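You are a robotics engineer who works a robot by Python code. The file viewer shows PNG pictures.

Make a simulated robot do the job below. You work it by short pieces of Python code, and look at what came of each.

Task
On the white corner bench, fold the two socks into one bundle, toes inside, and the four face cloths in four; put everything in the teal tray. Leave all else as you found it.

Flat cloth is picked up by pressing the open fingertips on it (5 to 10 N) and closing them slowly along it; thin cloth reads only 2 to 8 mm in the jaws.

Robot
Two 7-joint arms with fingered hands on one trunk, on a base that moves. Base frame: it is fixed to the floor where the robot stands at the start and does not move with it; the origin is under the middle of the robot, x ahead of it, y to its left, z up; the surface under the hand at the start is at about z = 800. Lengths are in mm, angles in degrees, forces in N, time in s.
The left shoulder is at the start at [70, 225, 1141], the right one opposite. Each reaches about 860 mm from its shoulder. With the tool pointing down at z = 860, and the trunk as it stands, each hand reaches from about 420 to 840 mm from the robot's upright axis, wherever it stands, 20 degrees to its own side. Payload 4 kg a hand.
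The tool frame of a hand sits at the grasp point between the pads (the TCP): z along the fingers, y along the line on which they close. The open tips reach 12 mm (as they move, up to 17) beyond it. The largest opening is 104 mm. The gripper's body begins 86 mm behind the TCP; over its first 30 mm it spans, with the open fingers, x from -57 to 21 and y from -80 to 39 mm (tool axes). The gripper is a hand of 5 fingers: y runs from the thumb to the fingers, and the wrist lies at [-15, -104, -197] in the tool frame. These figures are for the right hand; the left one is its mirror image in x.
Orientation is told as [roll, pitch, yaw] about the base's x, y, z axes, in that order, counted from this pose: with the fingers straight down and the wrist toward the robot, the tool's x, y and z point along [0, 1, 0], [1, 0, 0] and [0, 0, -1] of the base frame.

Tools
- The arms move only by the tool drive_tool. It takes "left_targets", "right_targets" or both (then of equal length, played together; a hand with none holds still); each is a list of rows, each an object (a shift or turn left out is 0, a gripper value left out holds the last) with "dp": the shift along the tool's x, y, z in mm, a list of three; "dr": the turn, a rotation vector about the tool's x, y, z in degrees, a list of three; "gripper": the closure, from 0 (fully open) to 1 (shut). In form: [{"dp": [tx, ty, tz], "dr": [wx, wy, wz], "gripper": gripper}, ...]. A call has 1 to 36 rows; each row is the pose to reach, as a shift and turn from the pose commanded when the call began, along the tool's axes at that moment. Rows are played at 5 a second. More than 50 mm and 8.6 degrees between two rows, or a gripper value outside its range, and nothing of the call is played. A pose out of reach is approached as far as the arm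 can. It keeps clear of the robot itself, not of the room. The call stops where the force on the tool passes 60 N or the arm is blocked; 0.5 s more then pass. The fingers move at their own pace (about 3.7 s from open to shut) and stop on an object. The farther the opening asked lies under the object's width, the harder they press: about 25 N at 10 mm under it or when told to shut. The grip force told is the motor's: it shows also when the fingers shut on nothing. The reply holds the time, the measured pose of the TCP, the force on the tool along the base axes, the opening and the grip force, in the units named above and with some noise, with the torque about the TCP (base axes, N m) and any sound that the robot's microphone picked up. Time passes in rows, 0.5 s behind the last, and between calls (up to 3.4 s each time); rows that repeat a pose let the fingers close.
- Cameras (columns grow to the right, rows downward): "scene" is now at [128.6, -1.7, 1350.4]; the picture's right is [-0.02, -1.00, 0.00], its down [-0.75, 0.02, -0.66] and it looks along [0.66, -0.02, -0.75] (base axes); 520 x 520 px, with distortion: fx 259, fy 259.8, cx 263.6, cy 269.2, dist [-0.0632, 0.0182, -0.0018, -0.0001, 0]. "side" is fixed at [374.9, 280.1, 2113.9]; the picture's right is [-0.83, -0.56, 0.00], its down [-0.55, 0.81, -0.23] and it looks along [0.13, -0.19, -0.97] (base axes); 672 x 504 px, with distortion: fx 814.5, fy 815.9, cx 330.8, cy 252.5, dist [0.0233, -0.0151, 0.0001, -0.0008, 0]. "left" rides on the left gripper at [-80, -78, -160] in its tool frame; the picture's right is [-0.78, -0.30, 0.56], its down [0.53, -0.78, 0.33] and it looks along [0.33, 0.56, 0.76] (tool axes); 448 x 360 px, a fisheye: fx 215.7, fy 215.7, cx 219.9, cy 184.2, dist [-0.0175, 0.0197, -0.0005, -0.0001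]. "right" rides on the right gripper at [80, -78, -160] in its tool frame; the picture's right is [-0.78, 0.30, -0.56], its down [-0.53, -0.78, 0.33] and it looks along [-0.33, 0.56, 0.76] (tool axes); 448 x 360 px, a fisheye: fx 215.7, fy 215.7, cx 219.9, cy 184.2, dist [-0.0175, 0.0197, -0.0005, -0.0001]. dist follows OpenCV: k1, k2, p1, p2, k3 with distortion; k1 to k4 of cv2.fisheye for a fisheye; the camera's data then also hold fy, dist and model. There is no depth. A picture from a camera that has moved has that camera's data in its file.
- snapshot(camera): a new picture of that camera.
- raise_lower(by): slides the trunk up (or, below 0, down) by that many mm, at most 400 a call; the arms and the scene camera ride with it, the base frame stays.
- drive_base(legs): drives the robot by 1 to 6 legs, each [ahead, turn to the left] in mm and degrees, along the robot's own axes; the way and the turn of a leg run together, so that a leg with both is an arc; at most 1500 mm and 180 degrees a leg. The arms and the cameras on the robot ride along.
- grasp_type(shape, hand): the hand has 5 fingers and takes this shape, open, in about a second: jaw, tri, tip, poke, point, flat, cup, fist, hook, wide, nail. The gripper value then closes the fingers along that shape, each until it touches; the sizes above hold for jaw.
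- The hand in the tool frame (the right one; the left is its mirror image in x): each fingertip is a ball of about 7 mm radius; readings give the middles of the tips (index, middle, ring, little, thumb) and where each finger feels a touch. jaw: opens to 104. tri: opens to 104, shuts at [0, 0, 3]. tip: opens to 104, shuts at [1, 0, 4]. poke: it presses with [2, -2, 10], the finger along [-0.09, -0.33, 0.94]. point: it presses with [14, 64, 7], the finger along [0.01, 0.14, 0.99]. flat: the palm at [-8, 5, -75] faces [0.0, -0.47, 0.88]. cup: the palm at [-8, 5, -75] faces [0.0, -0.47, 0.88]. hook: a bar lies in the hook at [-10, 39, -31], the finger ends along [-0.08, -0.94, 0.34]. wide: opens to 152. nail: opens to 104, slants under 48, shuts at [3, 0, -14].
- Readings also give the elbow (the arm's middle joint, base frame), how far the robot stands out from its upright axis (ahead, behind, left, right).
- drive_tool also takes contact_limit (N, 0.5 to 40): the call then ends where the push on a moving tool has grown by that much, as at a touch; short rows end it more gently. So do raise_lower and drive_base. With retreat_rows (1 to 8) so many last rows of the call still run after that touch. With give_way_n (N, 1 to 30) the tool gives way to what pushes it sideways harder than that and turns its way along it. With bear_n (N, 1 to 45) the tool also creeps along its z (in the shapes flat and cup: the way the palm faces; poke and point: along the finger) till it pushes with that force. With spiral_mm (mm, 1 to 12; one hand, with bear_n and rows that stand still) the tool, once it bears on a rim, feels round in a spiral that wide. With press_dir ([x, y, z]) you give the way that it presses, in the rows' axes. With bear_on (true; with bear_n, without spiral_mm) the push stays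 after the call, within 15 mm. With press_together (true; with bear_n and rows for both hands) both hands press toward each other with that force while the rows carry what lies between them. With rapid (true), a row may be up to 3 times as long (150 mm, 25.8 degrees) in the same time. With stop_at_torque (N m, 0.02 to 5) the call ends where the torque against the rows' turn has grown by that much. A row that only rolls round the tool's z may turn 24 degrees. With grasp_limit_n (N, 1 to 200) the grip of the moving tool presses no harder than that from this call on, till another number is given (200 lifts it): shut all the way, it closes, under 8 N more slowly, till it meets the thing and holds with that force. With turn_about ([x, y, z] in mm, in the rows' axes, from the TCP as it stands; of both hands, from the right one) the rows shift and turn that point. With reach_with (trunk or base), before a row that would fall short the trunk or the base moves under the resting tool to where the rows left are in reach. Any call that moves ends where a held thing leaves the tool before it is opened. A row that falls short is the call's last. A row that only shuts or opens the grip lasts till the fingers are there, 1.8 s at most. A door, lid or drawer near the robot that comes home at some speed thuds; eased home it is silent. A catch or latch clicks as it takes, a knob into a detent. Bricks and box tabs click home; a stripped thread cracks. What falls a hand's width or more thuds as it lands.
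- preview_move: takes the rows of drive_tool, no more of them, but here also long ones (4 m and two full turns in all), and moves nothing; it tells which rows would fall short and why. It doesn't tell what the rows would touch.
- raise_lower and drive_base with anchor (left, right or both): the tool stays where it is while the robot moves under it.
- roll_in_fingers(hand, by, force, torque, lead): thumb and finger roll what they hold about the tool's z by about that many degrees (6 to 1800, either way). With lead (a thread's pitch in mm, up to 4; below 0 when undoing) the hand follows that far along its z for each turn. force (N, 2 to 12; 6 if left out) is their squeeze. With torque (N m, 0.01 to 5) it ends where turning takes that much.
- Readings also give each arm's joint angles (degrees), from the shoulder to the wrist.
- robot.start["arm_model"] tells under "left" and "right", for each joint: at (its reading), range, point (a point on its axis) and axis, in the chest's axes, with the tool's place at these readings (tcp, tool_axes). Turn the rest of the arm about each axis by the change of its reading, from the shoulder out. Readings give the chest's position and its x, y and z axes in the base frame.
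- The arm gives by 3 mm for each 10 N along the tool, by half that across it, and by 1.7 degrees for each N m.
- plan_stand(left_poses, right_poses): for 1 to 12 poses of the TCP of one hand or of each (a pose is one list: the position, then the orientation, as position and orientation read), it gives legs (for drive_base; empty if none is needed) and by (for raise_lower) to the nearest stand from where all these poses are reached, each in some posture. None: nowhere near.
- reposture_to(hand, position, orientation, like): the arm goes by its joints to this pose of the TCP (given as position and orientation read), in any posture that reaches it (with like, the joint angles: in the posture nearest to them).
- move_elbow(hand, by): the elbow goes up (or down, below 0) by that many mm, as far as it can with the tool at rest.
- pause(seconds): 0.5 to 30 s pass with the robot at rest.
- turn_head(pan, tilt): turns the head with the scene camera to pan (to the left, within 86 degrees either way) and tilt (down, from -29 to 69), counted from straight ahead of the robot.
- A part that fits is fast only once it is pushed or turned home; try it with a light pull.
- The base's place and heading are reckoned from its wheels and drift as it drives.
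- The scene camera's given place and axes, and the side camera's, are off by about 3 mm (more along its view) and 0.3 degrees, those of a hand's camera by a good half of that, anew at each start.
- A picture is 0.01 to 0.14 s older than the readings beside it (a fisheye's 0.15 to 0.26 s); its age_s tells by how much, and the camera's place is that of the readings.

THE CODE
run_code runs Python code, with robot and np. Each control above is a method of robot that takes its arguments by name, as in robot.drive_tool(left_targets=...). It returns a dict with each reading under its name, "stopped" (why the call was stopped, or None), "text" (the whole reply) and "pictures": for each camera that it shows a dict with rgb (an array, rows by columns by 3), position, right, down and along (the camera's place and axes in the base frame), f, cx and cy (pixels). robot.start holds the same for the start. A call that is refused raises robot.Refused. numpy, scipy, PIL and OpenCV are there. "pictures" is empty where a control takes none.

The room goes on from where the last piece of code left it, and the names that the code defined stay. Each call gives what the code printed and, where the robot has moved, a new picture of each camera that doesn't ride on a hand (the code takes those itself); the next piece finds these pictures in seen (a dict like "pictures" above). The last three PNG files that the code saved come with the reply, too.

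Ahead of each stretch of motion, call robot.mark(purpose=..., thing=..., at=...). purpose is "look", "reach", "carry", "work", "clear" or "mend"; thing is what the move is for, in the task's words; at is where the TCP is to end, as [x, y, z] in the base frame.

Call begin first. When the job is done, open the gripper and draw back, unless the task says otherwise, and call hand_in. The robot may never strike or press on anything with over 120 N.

Request:
begin()

```text
The code runs in /workdir/runs/start0.
clock: 0.0
left_position: [467.8, 210.8, 1000.2]
left_orientation: [0.1, 0.1, 0.1]
left_ft_force: [0.0, 0.0, 0.0]
left_torque: [0.0, 0.0, 0.0]
left_grip_width: 103.6
left_finger_force: 0.1
left_shape: jaw
left_fingertips: [[-6.3, 58.8, 3.4], [11.4, 59.3, 4.0], [26.9, 59.9, -0.1], [42.7, 56.9, -19.0], [0.2, -59.4, 2.5]]
left_joint angles: [68.6, 56.7, -52.9, 131.7, 58.6, -97.2, 62.9]
left_elbow: [255.0, 492.0, 1082.0]
right_position: [481.5, -182.9, 914.5]
right_orientation: [0.0, 0.0, 0.0]
right_ft_force: [0.0, 0.0, 0.0]
right_torque: [0.0, 0.0, 0.0]
right_grip_width: 103.6
right_finger_force: 0.0
right_shape: jaw
right_fingertips: [[5.9, 57.9, 3.0], [-10.6, 59.4, 3.7], [-28.1, 59.6, 0.4], [-43.2, 56.8, -19.4], [0.1, -58.7, 1.7]]
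right_joint angles: [25.1, 11.5, -12.2, 129.5, 9.3, -115.0, 18.5]
right_elbow: [225.0, -286.0, 856.0]
trunk travel left (down, up): [-636.0, 304.0]
robot x, y, heading: [2.4, 1.7, 0.1]
stands out: [560.0, 270.0, 570.0, 350.0]
chest position: [0.2, 0.1, 1141.1]
chest axes: [[1.0, 0.0, -0.0001], [0.0, 1.0, -0.0001], [0.0001, 0.0001, 1.0]]
head pan, tilt: [-1.3, 48.4]
at 0 s; pictures: scene, side
```

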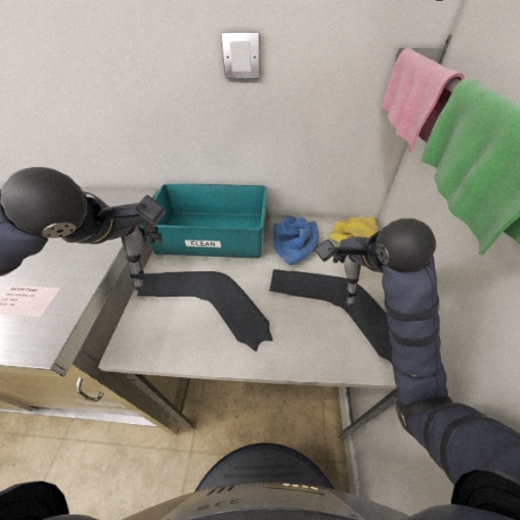

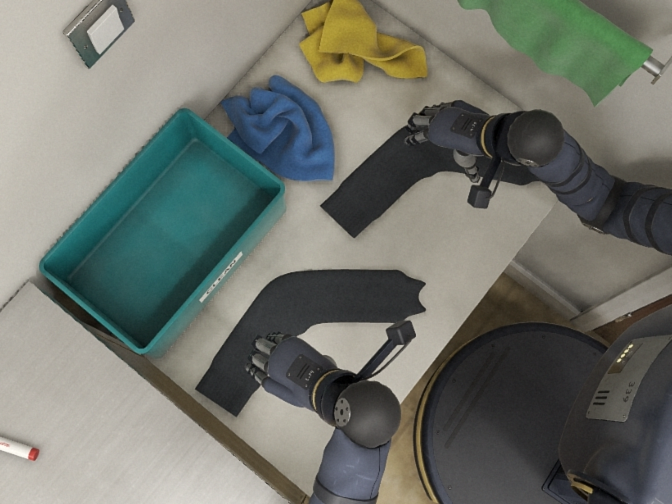

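```python
import cv2, json, os
from PIL import Image
print(robot.start.keys())
print(robot.start['arm_model'])
for k,v in robot.start['pictures'].items():
    print(k,{kk:(vv if kk!='rgb' else vv.shape) for kk,vv in v.items()})
def save(name,rgb,s=2):
    Image.fromarray(cv2.resize(rgb,None,fx=s,fy=s,interpolation=cv2.INTER_CUBIC)).save(name)
P=robot.start['pictures']
save('scene.png',P['scene']['rgb'],2.4)
save('side.png',P['side']['rgb'],2)
l=robot.snapshot(camera='left'); r=robot.snapshot(camera='right')
print(l.keys())
print(l['text'])
save('hands.png',np.hstack([l['pictures']['left']['rgb'],r['pictures']['right']['rgb']]),2)
print([m for m in dir(robot) if not m.startswith('_')])
```

```text
dict_keys(['stopped', 'text', 'clock', 'left_position', 'left_orientation', 'left_ft_force', 'left_torque', 'left_grip_width', 'left_finger_force', 'left_shape', 'left_fingertips', 'left_joint angles', 'left_elbow', 'right_position', 'right_orientation', 'right_ft_force', 'right_torque', 'right_grip_width', 'right_finger_force', 'right_shape', 'right_fingertips', 'right_joint angles', 'right_elbow', 'trunk travel left (down, up)', 'robot x, y, heading', 'stands out', 'chest position', 'chest axes', 'head pan, tilt', 'pictures', 'arm_model'])
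{'left': {'at': [68.63, 56.73, -52.93, 131.73, 58.62, -97.22, 62.86], 'range': [[-66.0, 170.0], [-23.0, 147.0], [-147.0, 147.0], [2.0, 144.0], [-164.0, 164.0], [-115.0, 115.0], [-172.0, 172.0]], 'point': [[69.8, 154.9, 0.1], [69.8, 224.9, 0.1], [120.4, 307.7, -19.7], [255.2, 492.1, -59.5], [302.6, 411.1, -21.5], [363.2, 225.0, 56.7], [396.3, 225.1, 12.7]], 'axis': [[0.0, -1.0, -0.0001], [0.3643, -0.0001, 0.9313], [-0.5108, -0.8362, 0.1998], [0.1787, -0.3306, -0.9267], [-0.2876, 0.8832, -0.3706], [-0.7102, -0.4562, -0.5361], [-0.6013, -0.0029, 0.799]], 'slides': [False, False, False, False, False, False, False], 'tcp': [467.5, 210.6, -140.7], 'tool_axes': [[-0.0018, 1.0, 0.0022], [1.0, 0.0018, -0.0006], [-0.0006, 0.0022, -1.0]]}, 'right': {'at': [25.07, 11.46, -12.22, 129.53, 9.32, -115.03, 18.46], 'range': [[-66.0, 170.0], [-23.0, 147.0], [-147.0, 147.0], [2.0, 144.0], [-164.0, 164.0], [-115.0, 115.0], [-172.0, 172.0]], 'point': [[69.8, -155.1, 0.1], [69.8, -225.1, 0.1], [111.0, -244.7, -87.8], [225.0, -286.5, -285.3], [285.8, -258.5, -209.4], [376.8, -198.1, -29.1], [409.9, -198.1, -73.1]], 'axis': [[0.0, -1.0, -0.0001], [-0.9057, 0.0, -0.4239], [0.4155, -0.1986, -0.8877], [0.1093, -0.9579, 0.2655], [0.4321, 0.2864, 0.8552], [0.2528, -0.9487, 0.19], [0.6015, 0.0003, -0.7988]], 'slides': [False, False, False, False, False, False, False], 'tcp': [481.2, -183.0, -226.4], 'tool_axes': [[0.0001, 1.0, 0.0005], [1.0, -0.0001, -0.0004], [-0.0004, 0.0005, -1.0]]}}
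scene {'position': array([ 128.6,   -1.7, 1350.4]), 'right': array([-2.270e-02, -9.997e-01,  1.000e-04]), 'down': array([-0.7479,  0.017 , -0.6636]), 'along': array([ 0.6635, -0.0151, -0.748 ]), 'f': 259.0, 'cx': 263.6, 'cy': 269.2, 'fy': 259.8, 'dist': array([-0.0632,  0.0182, -0.0018, -0.0001,  0.    ]), 'model': 'radial', 'age_s': 0.045, 'rgb': (520, 520, 3)}
right {'position': array([ 402.5, -102.9, 1074.5]), 'right': array([ 0.2959, -0.776 ,  0.557 ]), 'down': array([-0.7774, -0.5344, -0.3316]), 'along': array([ 0.5551, -0.3349, -0.7614]), 'f': 215.7, 'cx': 219.9, 'cy': 184.2, 'fy': 215.7, 'dist': array([-0.0175,  0.0197, -0.0005, -0.0001]), 'model': 'fisheye', 'age_s': 0.178, 'rgb': (360, 448, 3)}
left {'position': array([ 391.4,  129.8, 1159.7]), 'right': array([-0.2956, -0.7757, -0.5576]), 'down': array([-0.7778,  0.5343, -0.331 ]), 'along': array([ 0.5547,  0.3358, -0.7613]), 'f': 215.7, 'cx': 219.9, 'cy': 184.2, 'fy': 215.7, 'dist': array([-0.0175,  0.0197, -0.0005, -0.0001]), 'model': 'fisheye', 'age_s': 0.179, 'rgb': (360, 448, 3)}
side {'position': array([ 374.9,  280.1, 2113.9]), 'right': array([-0.8276, -0.5613,  0.    ]), 'down': array([-0.5461,  0.8052, -0.231 ]), 'along': array([ 0.1297, -0.1912, -0.973 ]), 'f': 814.5, 'cx': 330.8, 'cy': 252.5, 'fy': 815.9, 'dist': array([ 0.0233, -0.0151,  0.0001, -0.0008,  0.    ]), 'model': 'radial', 'age_s': 0.024, 'rgb': (504, 672, 3)}
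dict_keys(['stopped', 'text', 'taken', 'pictures'])
taken
['Refused', 'start']
at 0 s; pictures: scene.png, side.png, hands.png
```

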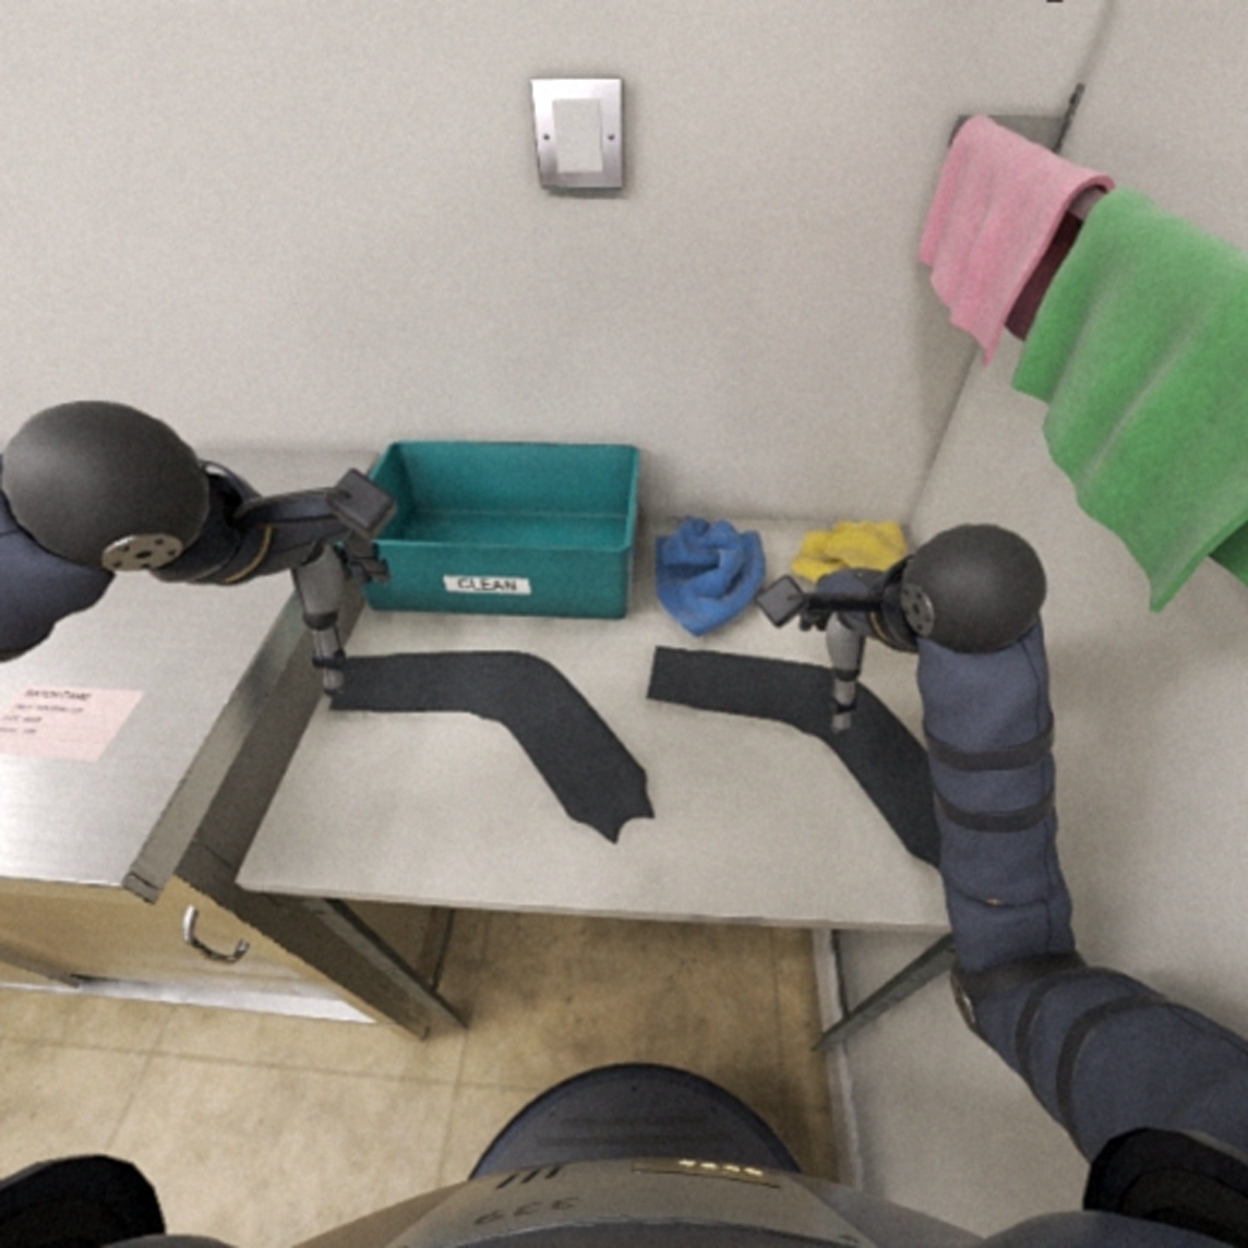

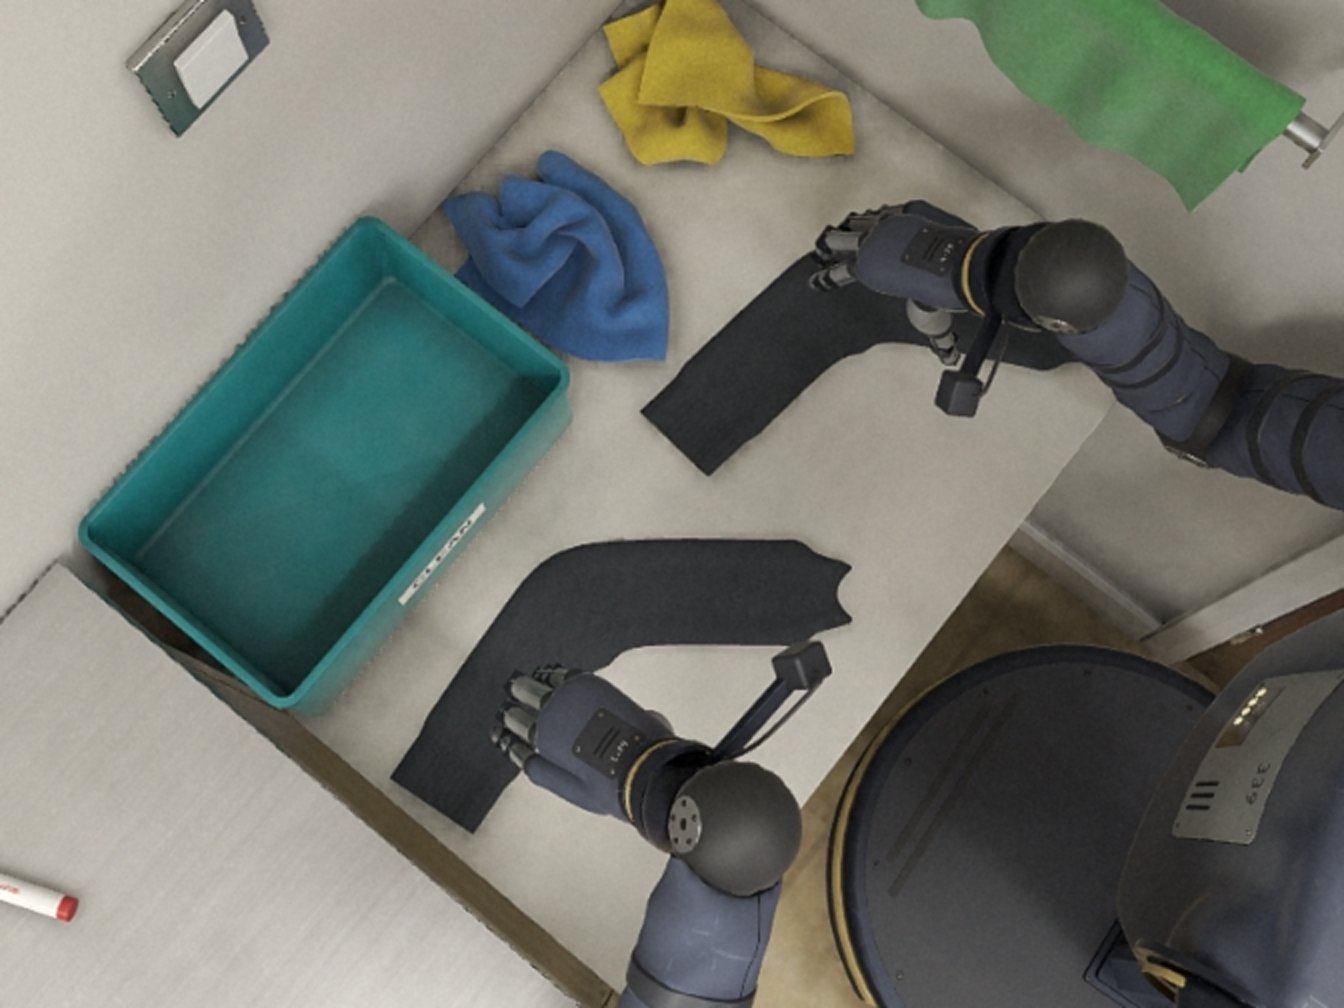

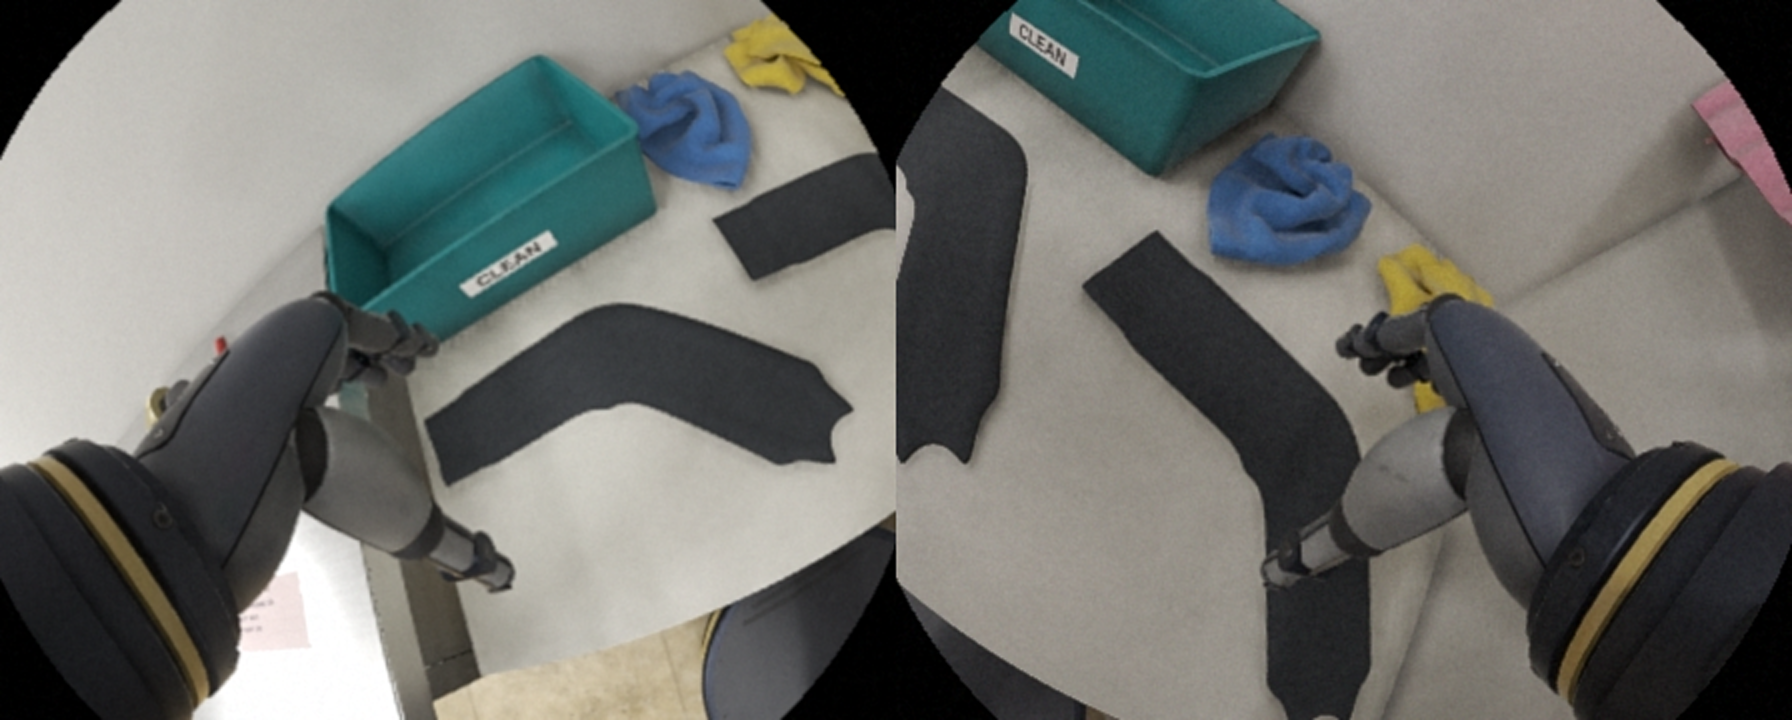

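```python
from scipy.spatial.transform import Rotation as Rot
from PIL import ImageDraw
def camR(c):
    R=np.array([c['right'],c['down'],c['along']],float)
    u,s,vt=np.linalg.svd(R); return u@vt
def proj(c,X):
    X=np.asarray(X,float); sh=X.shape[:-1]; X=X.reshape(-1,3)
    q=(X-c['position'])@camR(c).T
    d=c['dist']
    if c['model']=='fisheye':
        r=np.hypot(q[:,0],q[:,1])+1e-9; th=np.arctan2(r,q[:,2])
        td=th*(1+d[0]*th**2+d[1]*th**4+d[2]*th**6+d[3]*th**8)
        x=q[:,0]/r*td; y=q[:,1]/r*td
    else:
        z=np.maximum(q[:,2],1e-3)
        a=q[:,0]/z;b=q[:,1]/z;r2=a*a+b*b
        k=1+d[0]*r2+d[1]*r2**2+d[4]*r2**3
        x=a*k+2*d[2]*a*b+d[3]*(r2+2*a*a); y=b*k+d[2]*(r2+2*b*b)+2*d[3]*a*b
    return np.stack([c['f']*x+c['cx'],c['fy']*y+c['cy']],-1).reshape(*sh,2)
def ray(c,uv):
    K=np.array([[c['f'],0,c['cx']],[0,c['fy'],c['cy']],[0,0,1]])
    if c['model']=='fisheye':
        x=(uv[0]-c['cx'])/c['f']; y=(uv[1]-c['cy'])/c['fy']; td=np.hypot(x,y)+1e-12; d=c['dist']; th=td
        for _ in range(20): th=td/(1+d[0]*th**2+d[1]*th**4+d[2]*th**6+d[3]*th**8)
        q=np.array([x/td*np.sin(th),y/td*np.sin(th),np.cos(th)])
    else:
        p=cv2.undistortPointsIter(np.array([[uv]],float),K,np.array(c['dist'],float),None,None,(cv2.TERM_CRITERIA_COUNT,50,0))[0,0]
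        q=np.array([p[0],p[1],1.]); q/=np.linalg.norm(q)
    return camR(c).T@q
def onz(c,uv,z):
    d=ray(c,uv); t=(z-c['position'][2])/d[2]; return c['position']+t*d
def tri(*obs):
    A=np.zeros((3,3));b=np.zeros(3)
    for c,uv in obs:
        d=ray(c,uv);M=np.eye(3)-np.outer(d,d);A+=M;b+=M@c['position']
    X=np.linalg.solve(A,b)
    return X.round(1),[round(float(np.linalg.norm(proj(c,X)-uv)),1) for c,uv in obs]
def ortho(c,z=800,xr=(250,850),yr=(-520,420),s=1.5,grid=50,gamma=1.0):
    xs=np.arange(xr[1],xr[0],-1/s); ys=np.arange(yr[1],yr[0],-1/s)
    Y,X=np.meshgrid(ys,xs)
    uv=proj(c,np.stack([X,Y,np.full_like(X,z)],-1)).astype(np.float32)
    im=cv2.remap(c['rgb'],uv[...,0],uv[...,1],cv2.INTER_CUBIC)
    if gamma!=1: im=(255*(im/255.)**gamma).astype(np.uint8)
    if grid:
        ov=im.copy()
        for x in range(int(np.ceil(xr[0]/grid)*grid),int(xr[1])+1,grid):
            r=int(round((xr[1]-x)*s)); cv2.line(ov,(0,r),(im.shape[1],r),(255,0,0),1)
        for y in range(int(np.ceil(yr[0]/grid)*grid),int(yr[1])+1,grid):
            r=int(round((yr[1]-y)*s)); cv2.line(ov,(r,0),(r,im.shape[0]),(255,0,0),1)
        im=cv2.addWeighted(im,0.75,ov,0.25,0)
        for x in range(int(np.ceil(xr[0]/grid)*grid),int(xr[1])+1,grid):
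            r=int(round((xr[1]-x)*s)); cv2.putText(im,str(x),(2,r-2),0,0.42,(255,0,0),1,cv2.LINE_AA)
        for y in range(int(np.ceil(yr[0]/grid)*grid),int(yr[1])+1,grid):
            r=int(round((yr[1]-y)*s)); cv2.putText(im,str(y),(r+2,12),0,0.42,(255,0,0),1,cv2.LINE_AA)
    return im
sc,sd=P['scene'],P['side']; cl,cr=l['pictures']['left'],r['pictures']['right']
S=lambda u,v:((u+.5)/2.4-.5,(v+.5)/2.4-.5); D=lambda u,v:((u+.5)/2-.5,(v+.5)/2-.5); Rr=lambda u,v:D(u-896,v)
print('sockR cuff a',tri((sc,S(657,646)),(sd,D(640,411)),(cl,D(713,218)),(cr,Rr(1157,230))))
print('sockR cuff b',tri((sc,S(647,698)),(sd,D(709,476)),(cl,D(753,281)),(cr,Rr(1083,286))))
print('sockL toe a',tri((sc,S(654,817)),(sd,D(852,566)),(cl,D(854,409)),(cr,Rr(968,464))))
print('sockL toe b',tri((sc,S(615,843)),(sd,D(852,622)),(cl,D(836,463))))
print('sockL cuff b',tri((sc,S(331,709)),(sd,D(474,833)),(cl,D(447,486))))
print('tray FR',tri((sc,S(630,550)),(sd,D(569,375)),(cl,D(638,131)),(cr,Rr(1200,76))))
print('tray BR',tri((sc,S(638,446)),(sd,D(370,217)),(cl,D(538,56)),(cr,Rr(1319,38))))
print('tray BL',tri((sc,S(393,442)),(sd,D(80,533)),(cl,D(327,208))))
print('green corner',tri((sc,S(1155,611)),(sd,D(1192,211))))
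print('pink corner',tri((sc,S(921,260)),(cr,Rr(1692,103))))
Image.fromarray(ortho(sd)).save('o1.png');Image.fromarray(ortho(sc)).save('o2.png')
```

```text
sockR cuff a (array([612.5, -37.8, 803.8]), [1.1, 2.4, 0.9, 0.6])
sockR cuff b (array([535.1, -22.9, 805. ]), [1.3, 2.9, 1.2, 1.1])
sockL toe a (array([396. , -26.3, 801.4]), [1.2, 2.9, 0.5, 1.4])
sockL toe b (array([370.2,  12.7, 804. ]), [1.6, 2.9, 1.0])
sockL cuff b (array([526.3, 322.2, 806.4]), [1.6, 2.6, 0.8])
tray FR (array([654.8,  -5. , 913.3]), [2.0, 2.9, 1.2, 0.3])
tray BR (array([860.8, -22. , 912.7]), [2.0, 2.5, 1.4, 1.9])
tray BL (array([884.9, 305.8, 916.3]), [0.8, 1.2, 0.3])
green corner (array([ 331.8, -262.7, 1140.7]), [1.2, 1.0])
pink corner (array([ 828.6, -311.6, 1150. ]), [0.7, 0.9])
at 0 s; pictures: o1.png, o2.png
```

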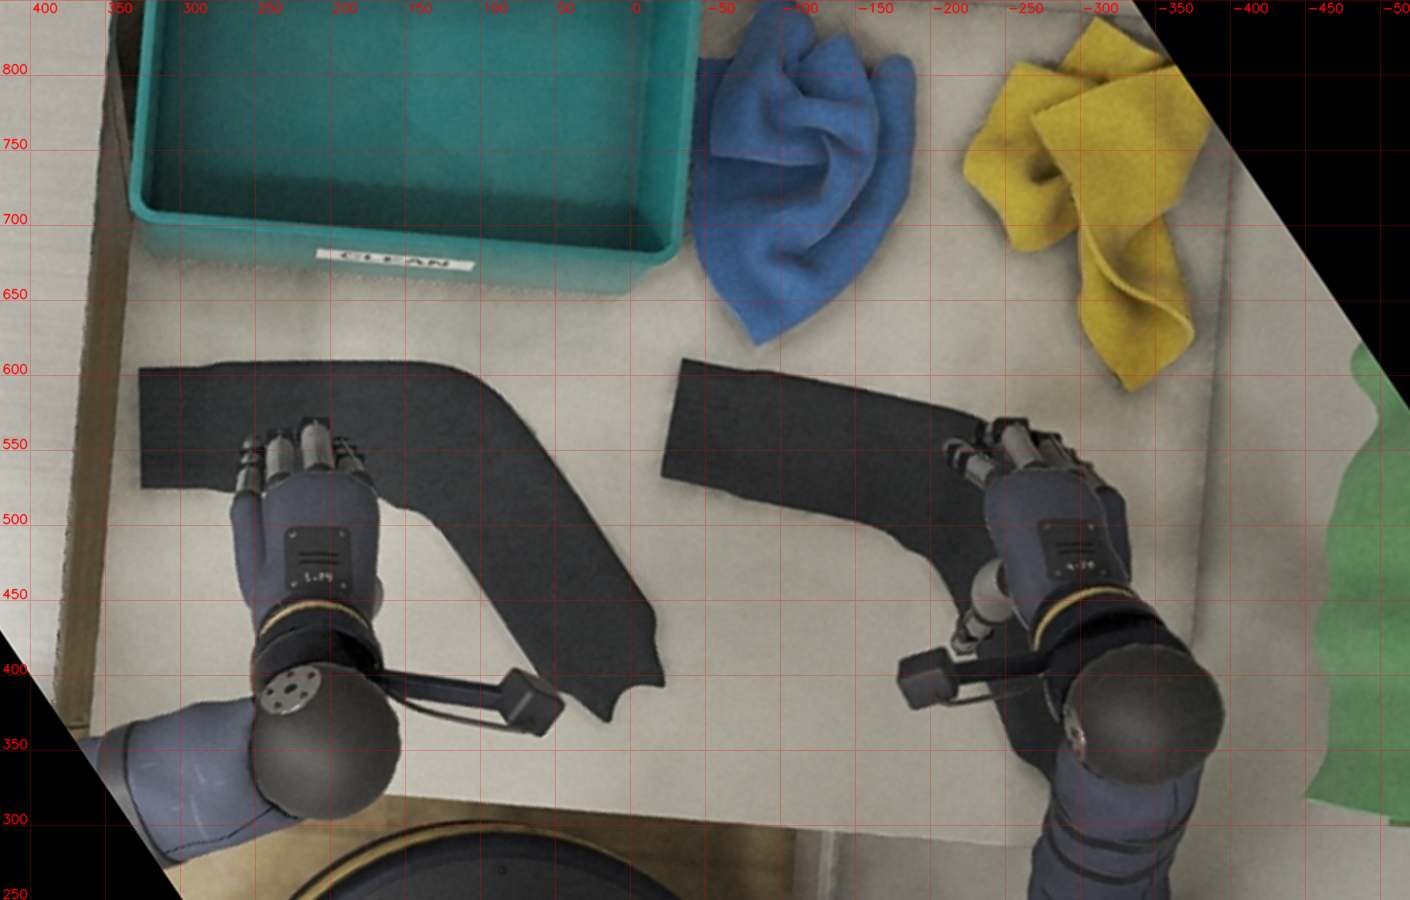

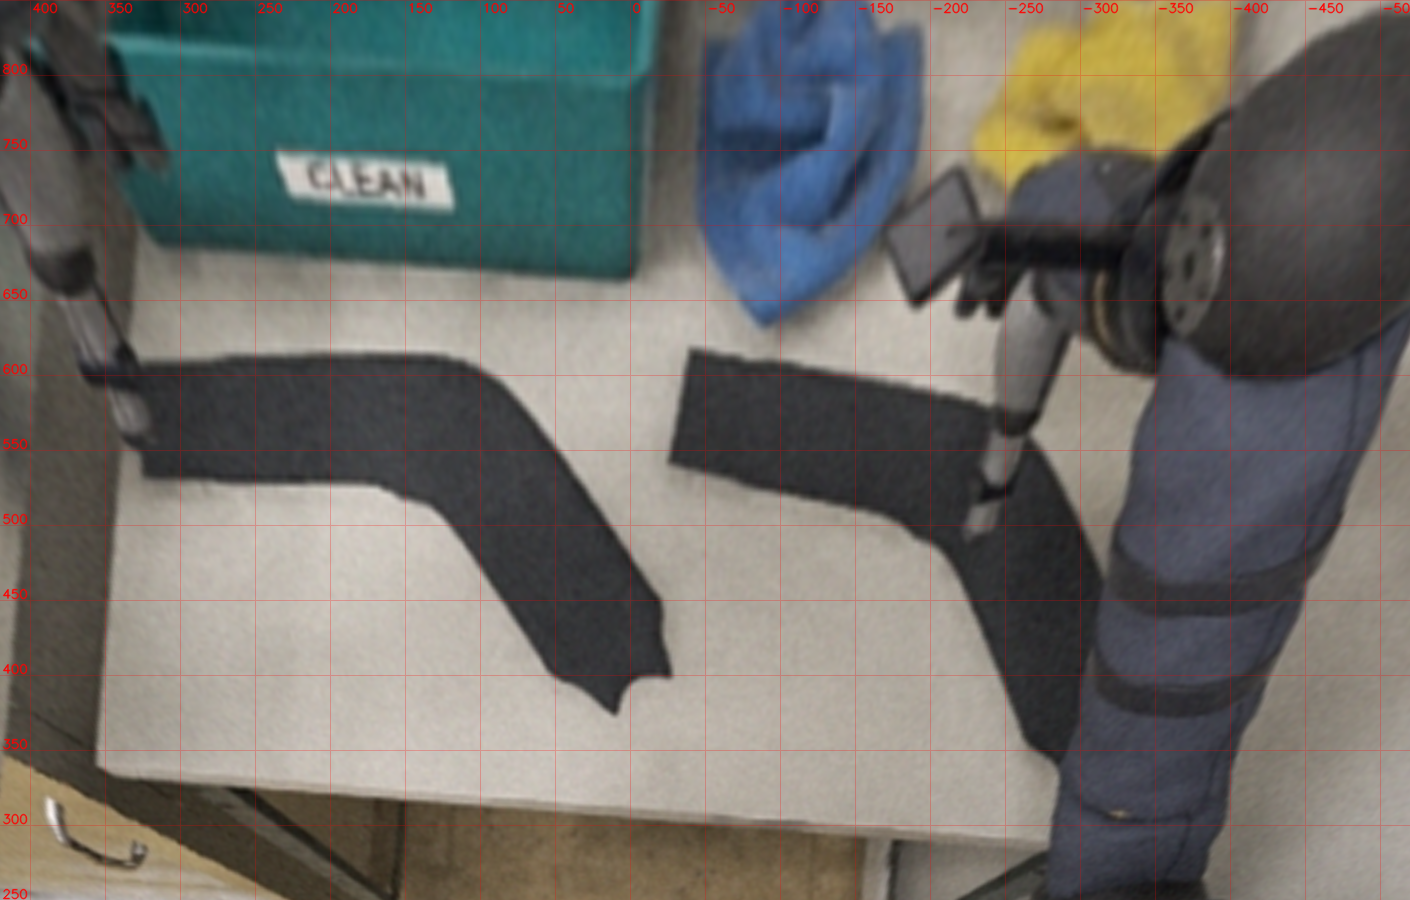

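```python
robot.mark(purpose='look',thing='face cloths on the rail',at=[481,-183,914])
o=robot.turn_head(pan=-42,tilt=35)
print(o['text'])
h1=robot.snapshot(camera='scene')['pictures']['scene']
print({k:v for k,v in h1.items() if k!='rgb'})
save('a.png',h1['rgb'],2.4)
```

```text
clock: 1.5
left_position: [467.8, 210.7, 1000.2]
left_orientation: [0.1, 0.1, 0.1]
left_ft_force: [0.0, 0.0, 0.0]
left_torque: [-0.01, -0.01, -0.01]
left_grip_width: 103.6
left_finger_force: 0.1
left_shape: jaw
left_fingertips: [[-6.3, 58.8, 3.4], [11.4, 59.3, 4.0], [26.9, 59.9, -0.1], [42.7, 56.9, -19.0], [0.2, -59.4, 2.5]]
left_joint angles: [68.6, 56.7, -52.9, 131.7, 58.6, -97.2, 62.9]
left_elbow: [255.0, 492.0, 1082.0]
right_position: [481.5, -182.9, 914.5]
right_orientation: [0.0, 0.0, 0.0]
right_ft_force: [0.0, 0.0, 0.0]
right_torque: [0.0, 0.01, 0.0]
right_grip_width: 103.6
right_finger_force: 0.1
right_shape: jaw
right_fingertips: [[5.9, 57.9, 3.0], [-10.6, 59.4, 3.7], [-28.1, 59.6, 0.4], [-43.2, 56.8, -19.4], [0.1, -58.7, 1.7]]
right_joint angles: [25.1, 11.5, -12.2, 129.5, 9.3, -115.0, 18.5]
right_elbow: [225.0, -286.0, 856.0]
trunk travel left (down, up): [-636.0, 304.0]
robot x, y, heading: [2.4, 1.7, 0.1]
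stands out: [560.0, 270.0, 570.0, 350.0]
chest position: [0.2, 0.1, 1141.1]
chest axes: [[1.0, 0.0, -0.0001], [0.0, 1.0, -0.0001], [0.0001, 0.0001, 1.0]]
head pan, tilt: [-41.9, 34.9]
{'position': array([ 115.7,  -58.8, 1370.1]), 'right': array([-6.681e-01, -7.441e-01,  1.000e-04]), 'down': array([-0.426 ,  0.3824, -0.8199]), 'along': array([ 0.6101, -0.5478, -0.5725]), 'f': 259.0, 'cx': 263.6, 'cy': 269.2, 'fy': 259.8, 'dist': array([-0.0632,  0.0182, -0.0018, -0.0001,  0.    ]), 'model': 'radial', 'age_s': 0.021}
at 1 s; pictures: scene, side, a.png
```

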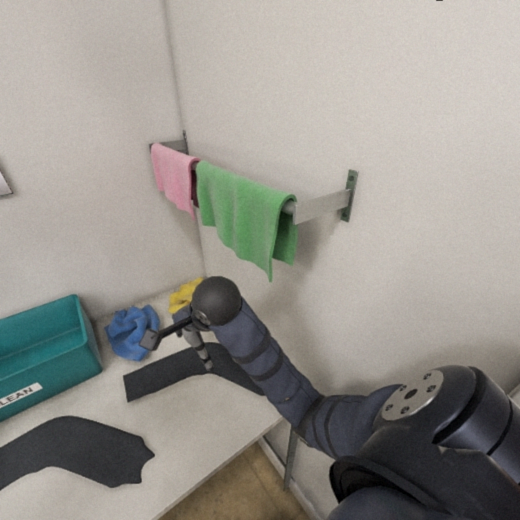

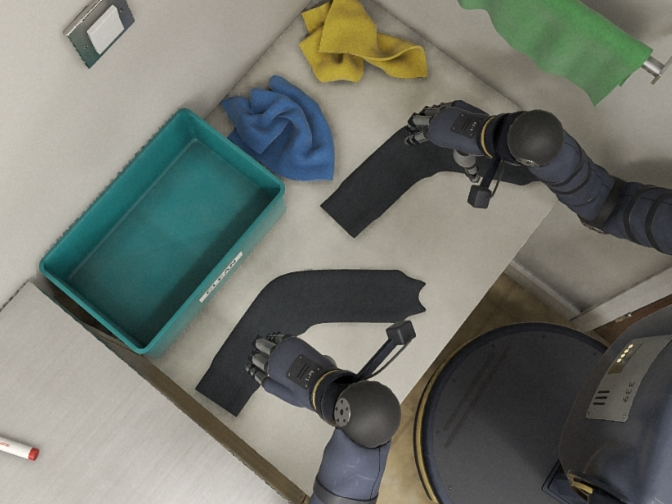

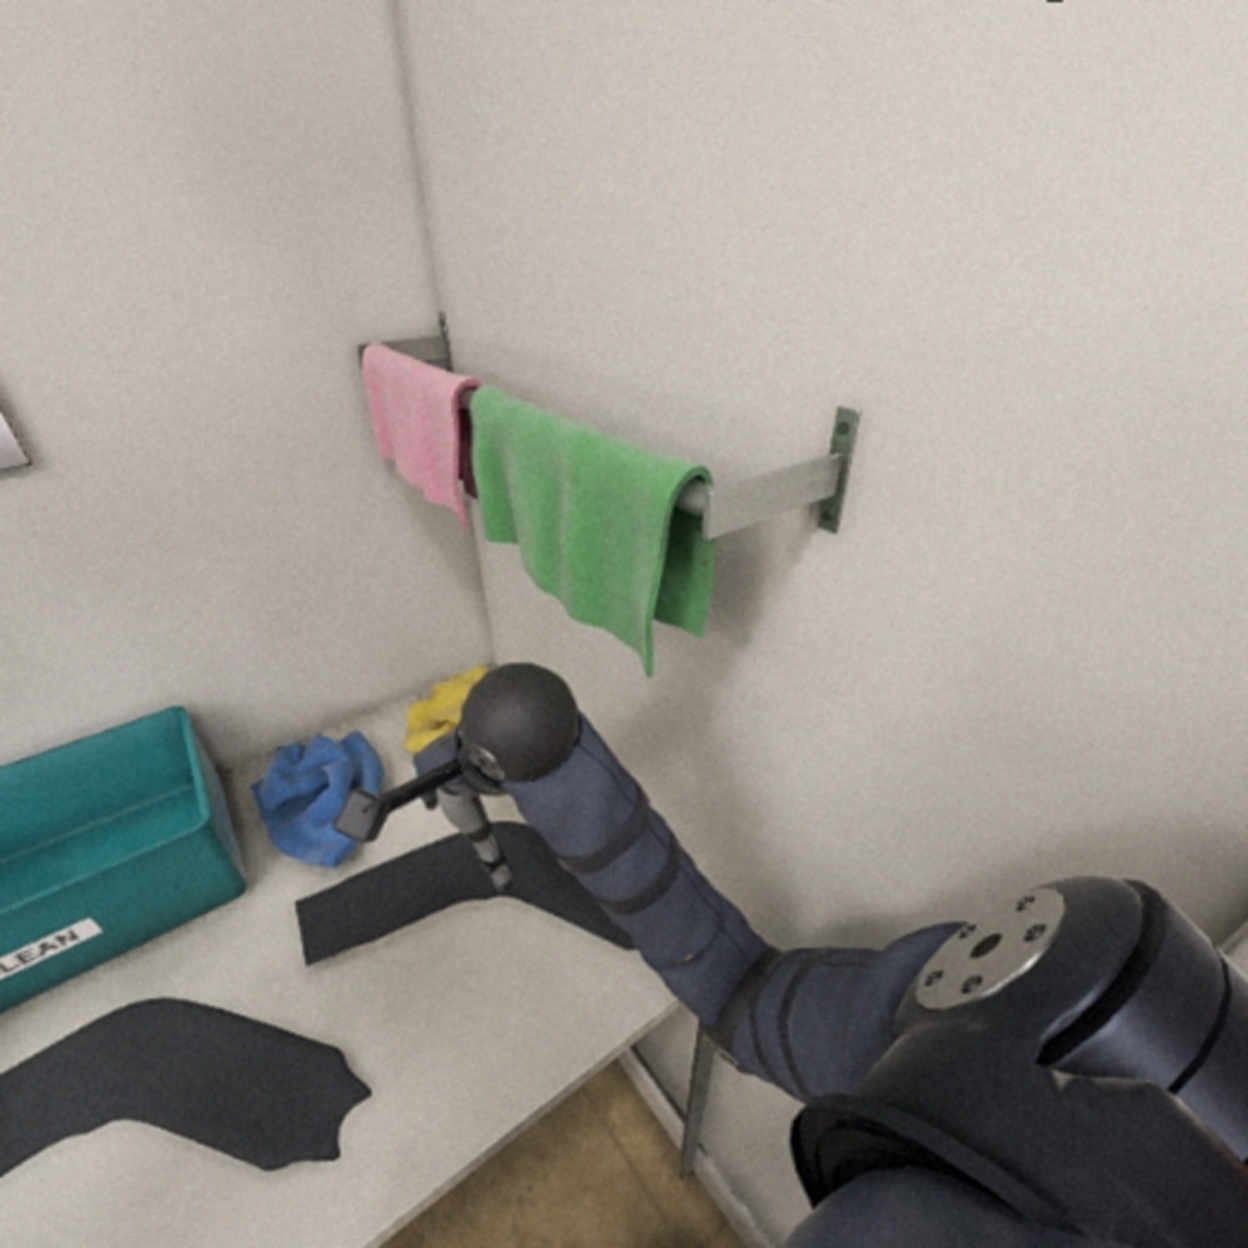

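```python
print('green near corner',tri((sc,S(1155,611)),(sd,D(1192,211)),(h1,S(649,677))))
print('green far corner',tri((sc,S(1012,385)),(h1,S(487,541))))
print('green near top',tri((sd,D(1304,103)),(h1,S(704,468))))
print('rail near end',tri((sd,D(1322,143)),(h1,S(706,500))))
print('green back corner',tri((sd,D(1241,172)),(h1,S(702,637))))
print('pink near corner',tri((sc,S(985,365)),(h1,S(465,527))))
print('pink far corner',tri((sc,S(921,260)),(cr,Rr(1692,103)),(h1,S(381,456))))
print('pink far top',tri((sc,S(975,116)),(h1,S(371,344))))
print('pink near top',tri((sc,S(1112,180)),(h1,S(476,380))))
print('green far top',tri((sc,S(1118,188)),(h1,S(484,387))))
print('wall plate far top',tri((sc,S(1081,85)),(h1,S(442,313))))
print('counter far corner',tri((sd,D(62,560)),(cl,D(322,232))))
for z in (880,900,920):
    print(z,onz(sc,S(130,876),z).round(),onz(sc,S(160,888),z).round(),onz(sc,S(300,590),z).round(),onz(sd,D(62,560),z).round(),onz(sd,D(595,1003),z).round())
print('wall line',onz(sd,D(760,10),800).round(),onz(sd,D(1030,210),800).round(),onz(sd,D(1112,405),800).round(), onz(sd,D(1020,520),0).round(),onz(sd,D(1150,630),0).round(),onz(sd,D(1143,645),0).round())
print('back wall', onz(sd,D(440,200),800).round(), onz(sd,D(620,15),800).round())
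print('base', [onz(sd,D(*p),250).round() for p in [(828,860),(900,715),(1060,648),(1200,680)]])
print('left leg', onz(sc,S(465,1025),0).round(), onz(sc,S(425,1035),0).round(), onz(sc,S(375,1020),0).round(), onz(sc,S(0,990),0).round())
print('front edge', onz(sc,S(238,882),800).round(), onz(sc,S(945,925),800).round())

AM=robot.start['arm_model']
def rodr(a,th):
    a=np.asarray(a,float);a=a/np.linalg.norm(a);K=np.array([[0,-a[2],a[1]],[a[2],0,-a[0]],[-a[1],a[0],0]])
    return np.eye(3)+np.sin(th)*K+(1-np.cos(th))*K@K
def fk(side,q):
    m=AM[side];R=np.eye(3);t=np.zeros(3);pts=[];axs=[]
    for i in range(7):
        p=np.array(m['point'][i]);pts.append(R@p+t);axs.append(R@np.array(m['axis'][i]))
        Ri=rodr(m['axis'][i],np.radians(q[i]-m['at'][i]))
        t=t+R@(p-Ri@p);R=R@Ri
    return R@np.array(m['tcp'])+t,R@np.array(m['tool_axes']).T,np.array(pts),np.array(axs)
R0=np.array([[0,1,0],[1,0,0],[0,0,-1.]]).T
def rpy2R(rpy): return Rot.from_euler('xyz',rpy,degrees=True).as_matrix()@R0
def R2rpy(R): return Rot.from_matrix(R@R0.T).as_euler('xyz',degrees=True)
print(fk('right',AM['right']['at'])[:2]); print(fk('right',[0,0,0,0,0,0,0])); 
```

```text
green near corner (array([ 331.7, -263.9, 1139.9]), [0.8, 1.4, 0.8])
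green far corner (array([ 545.5, -281.4, 1150.5]), [1.0, 0.9])
green near top (array([ 317.5, -285.3, 1266.4]), [1.4, 1.3])
rail near end (array([ 298.3, -270. , 1261. ]), [1.4, 1.3])
green back corner (array([ 319.7, -294.2, 1159.7]), [2.5, 2.0])
pink near corner (array([ 617.3, -298.6, 1133.6]), [0.6, 0.5])
pink far corner (array([ 825. , -309.9, 1149.5]), [1.1, 0.9, 0.5])
pink far top (array([ 838.3, -329.2, 1263.6]), [1.0, 0.8])
pink near top (array([ 584.4, -312. , 1265.4]), [0.6, 0.5])
green far top (array([ 576.9, -313.7, 1261.9]), [1.4, 1.0])
wall plate far top (array([ 843.8, -419.7, 1285.2]), [1.1, 0.8])
counter far corner (array([889.4, 335.6, 893.5]), [2.8, 1.6])
880 [313. 390. 880.] [304. 361. 880.] [639. 360. 880.] [897. 332. 880.] [372. 371. 880.]
900 [306. 374. 900.] [297. 346. 900.] [617. 345. 900.] [889. 332. 900.] [372. 369. 900.]
920 [298. 357. 920.] [289. 331. 920.] [595. 330. 920.] [880. 331. 920.] [372. 368. 920.]
wall line [ 732. -402.  800.] [ 434. -374.  800.] [ 286. -262.  800.] [ 252. -386.    0.] [  35. -355.    0.] [  32. -333.    0.]
back wall [862. -95. 800.] [ 833. -328.  800.]
base [array([242., 146., 250.]), array([261., -36., 250.]), array([ 150., -204.,  250.]), array([  -1., -262.,  250.])]
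left leg [364. 316.   0.] [347. 391.   0.] [373. 493.   0.] [ 425. 1273.    0.]
front edge [340. 352. 800.] [ 289. -275.  800.]
(array([ 481.2, -183. , -226.4]), array([[ 1.e-04,  1.e+00, -4.e-04],
       [ 1.e+00, -1.e-04,  5.e-04],
       [ 5.e-04, -4.e-04, -1.e+00]]))
(array([  34.71030672, -209.90609464, -860.32911601]), array([[-4.01998512e-05,  7.98671891e-01, -6.01766993e-01],
       [ 1.00000011e+00,  1.42273991e-04,  1.22250086e-04],
       [ 1.83405770e-04, -6.01766866e-01, -7.98671948e-01]]), array([[ 6.98000000e+01, -1.55100000e+02,  1.00000000e-01],
       [ 6.98029661e+01, -2.25100000e+02,  9.93405355e-02],
       [ 6.98764828e+01, -2.25020786e+02, -9.89359982e+01],
       [ 8.98882693e+01, -2.25069810e+02, -3.29910057e+02],
       [ 6.98619987e+01, -2.25036497e+02, -4.29108834e+02],
       [ 6.99796506e+01, -2.24965884e+02, -6.39910237e+02],
       [ 6.99560634e+01, -2.24965484e+02, -6.94970290e+02]]), array([[ 0.00000000e+00, -1.00000000e+00, -1.00000000e-04],
       [-9.99991830e-01, -4.23703206e-05, -1.96793540e-04],
       [ 2.19120101e-04,  1.04380287e-04, -1.00004672e+00],
       [-8.73016281e-05, -1.00000457e+00, -7.31364764e-05],
       [ 1.64714406e-04,  1.31555239e-04, -1.00005118e+00],
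       [-1.00372556e-05, -1.00001975e+00, -1.46751980e-04],
       [ 1.09661240e-04,  1.44149501e-04, -9.99941872e-01]]))
at 1 s; pictures: none, as the robot has not moved
```

```python
o=robot.preview_move(right_targets=[{'dp':[100,50,100]}]); print(o)
o=robot.preview_move(right_targets=[{'dp':[-110,-120,105]}]); print(o)
o=robot.preview_move(left_targets=[{'dp':[50,100,190],'dr':[0,0,45]}]); print(o)
print(robot.plan_stand(left_poses=[[570,-55,810,0,0,-30],[565,296,810,0,0,-30]],right_poses=[[365,-290,810,0,0,20],[410,15,810,0,0,20]]))
```

```text
{'stopped': None, 'text': 'every row is in reach\nright fingertips at the last pose, as now bent (base frame): [[589.0, -77.0, 812.0], [590.0, -94.0, 811.0], [590.0, -111.0, 815.0], [588.0, -126.0, 834.0], [472.0, -83.0, 813.0]]', 'every row is in reach': '', 'right fingertips at the last pose, as now bent (base frame)': [[589.0, -77.0, 812.0], [590.0, -94.0, 811.0], [590.0, -111.0, 815.0], [588.0, -126.0, 834.0], [472.0, -83.0, 813.0]], 'pictures': {}}
{'stopped': None, 'text': 'every row is in reach\nright fingertips at the last pose, as now bent (base frame): [[419.0, -287.0, 807.0], [420.0, -304.0, 806.0], [420.0, -321.0, 810.0], [418.0, -336.0, 829.0], [302.0, -293.0, 808.0]]', 'every row is in reach': '', 'right fingertips at the last pose, as now bent (base frame)': [[419.0, -287.0, 807.0], [420.0, -304.0, 806.0], [420.0, -321.0, 810.0], [418.0, -336.0, 829.0], [302.0, -293.0, 808.0]], 'pictures': {}}
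{'stopped': None, 'text': 'every row is in reach\nleft fingertips at the last pose, as now bent (base frame): [[604.0, 216.0, 807.0], [617.0, 227.0, 806.0], [629.0, 238.0, 810.0], [638.0, 251.0, 829.0], [526.0, 303.0, 809.0]]', 'every row is in reach': '', 'left fingertips at the last pose, as now bent (base frame)': [[604.0, 216.0, 807.0], [617.0, 227.0, 806.0], [629.0, 238.0, 810.0], [638.0, 251.0, 829.0], [526.0, 303.0, 809.0]], 'pictures': {}}
{'stopped': None, 'text': 'legs: []\nby: 0.0', 'legs': [], 'by': 0.0, 'pictures': {}}
at 1 s; pictures: scene, side
```

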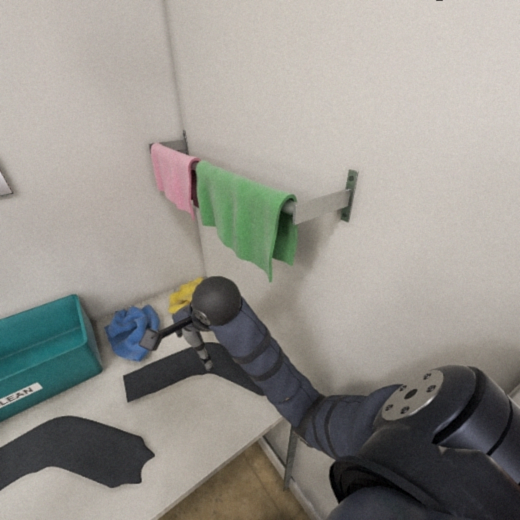

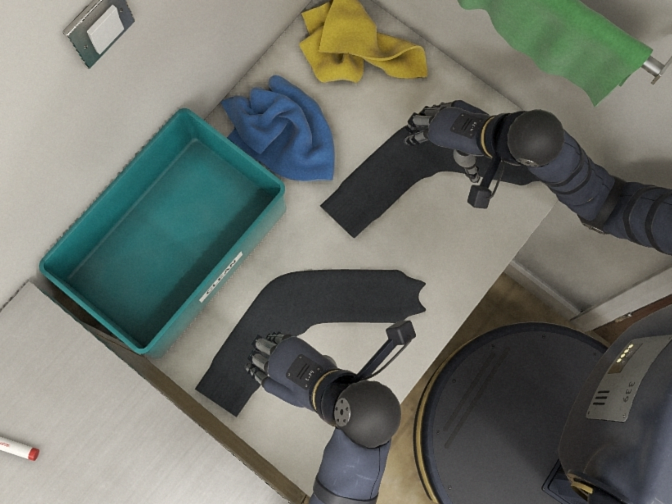

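```python
robot.mark(purpose='look',thing='free floor beside the bench',at=[481,-183,914])
o=robot.turn_head(pan=68,tilt=42)
h2=robot.snapshot(camera='scene')['pictures']['scene']
save('a.png',h2['rgb'],2.0)
```

```text
at 4 s; pictures: scene, side, a.png
```

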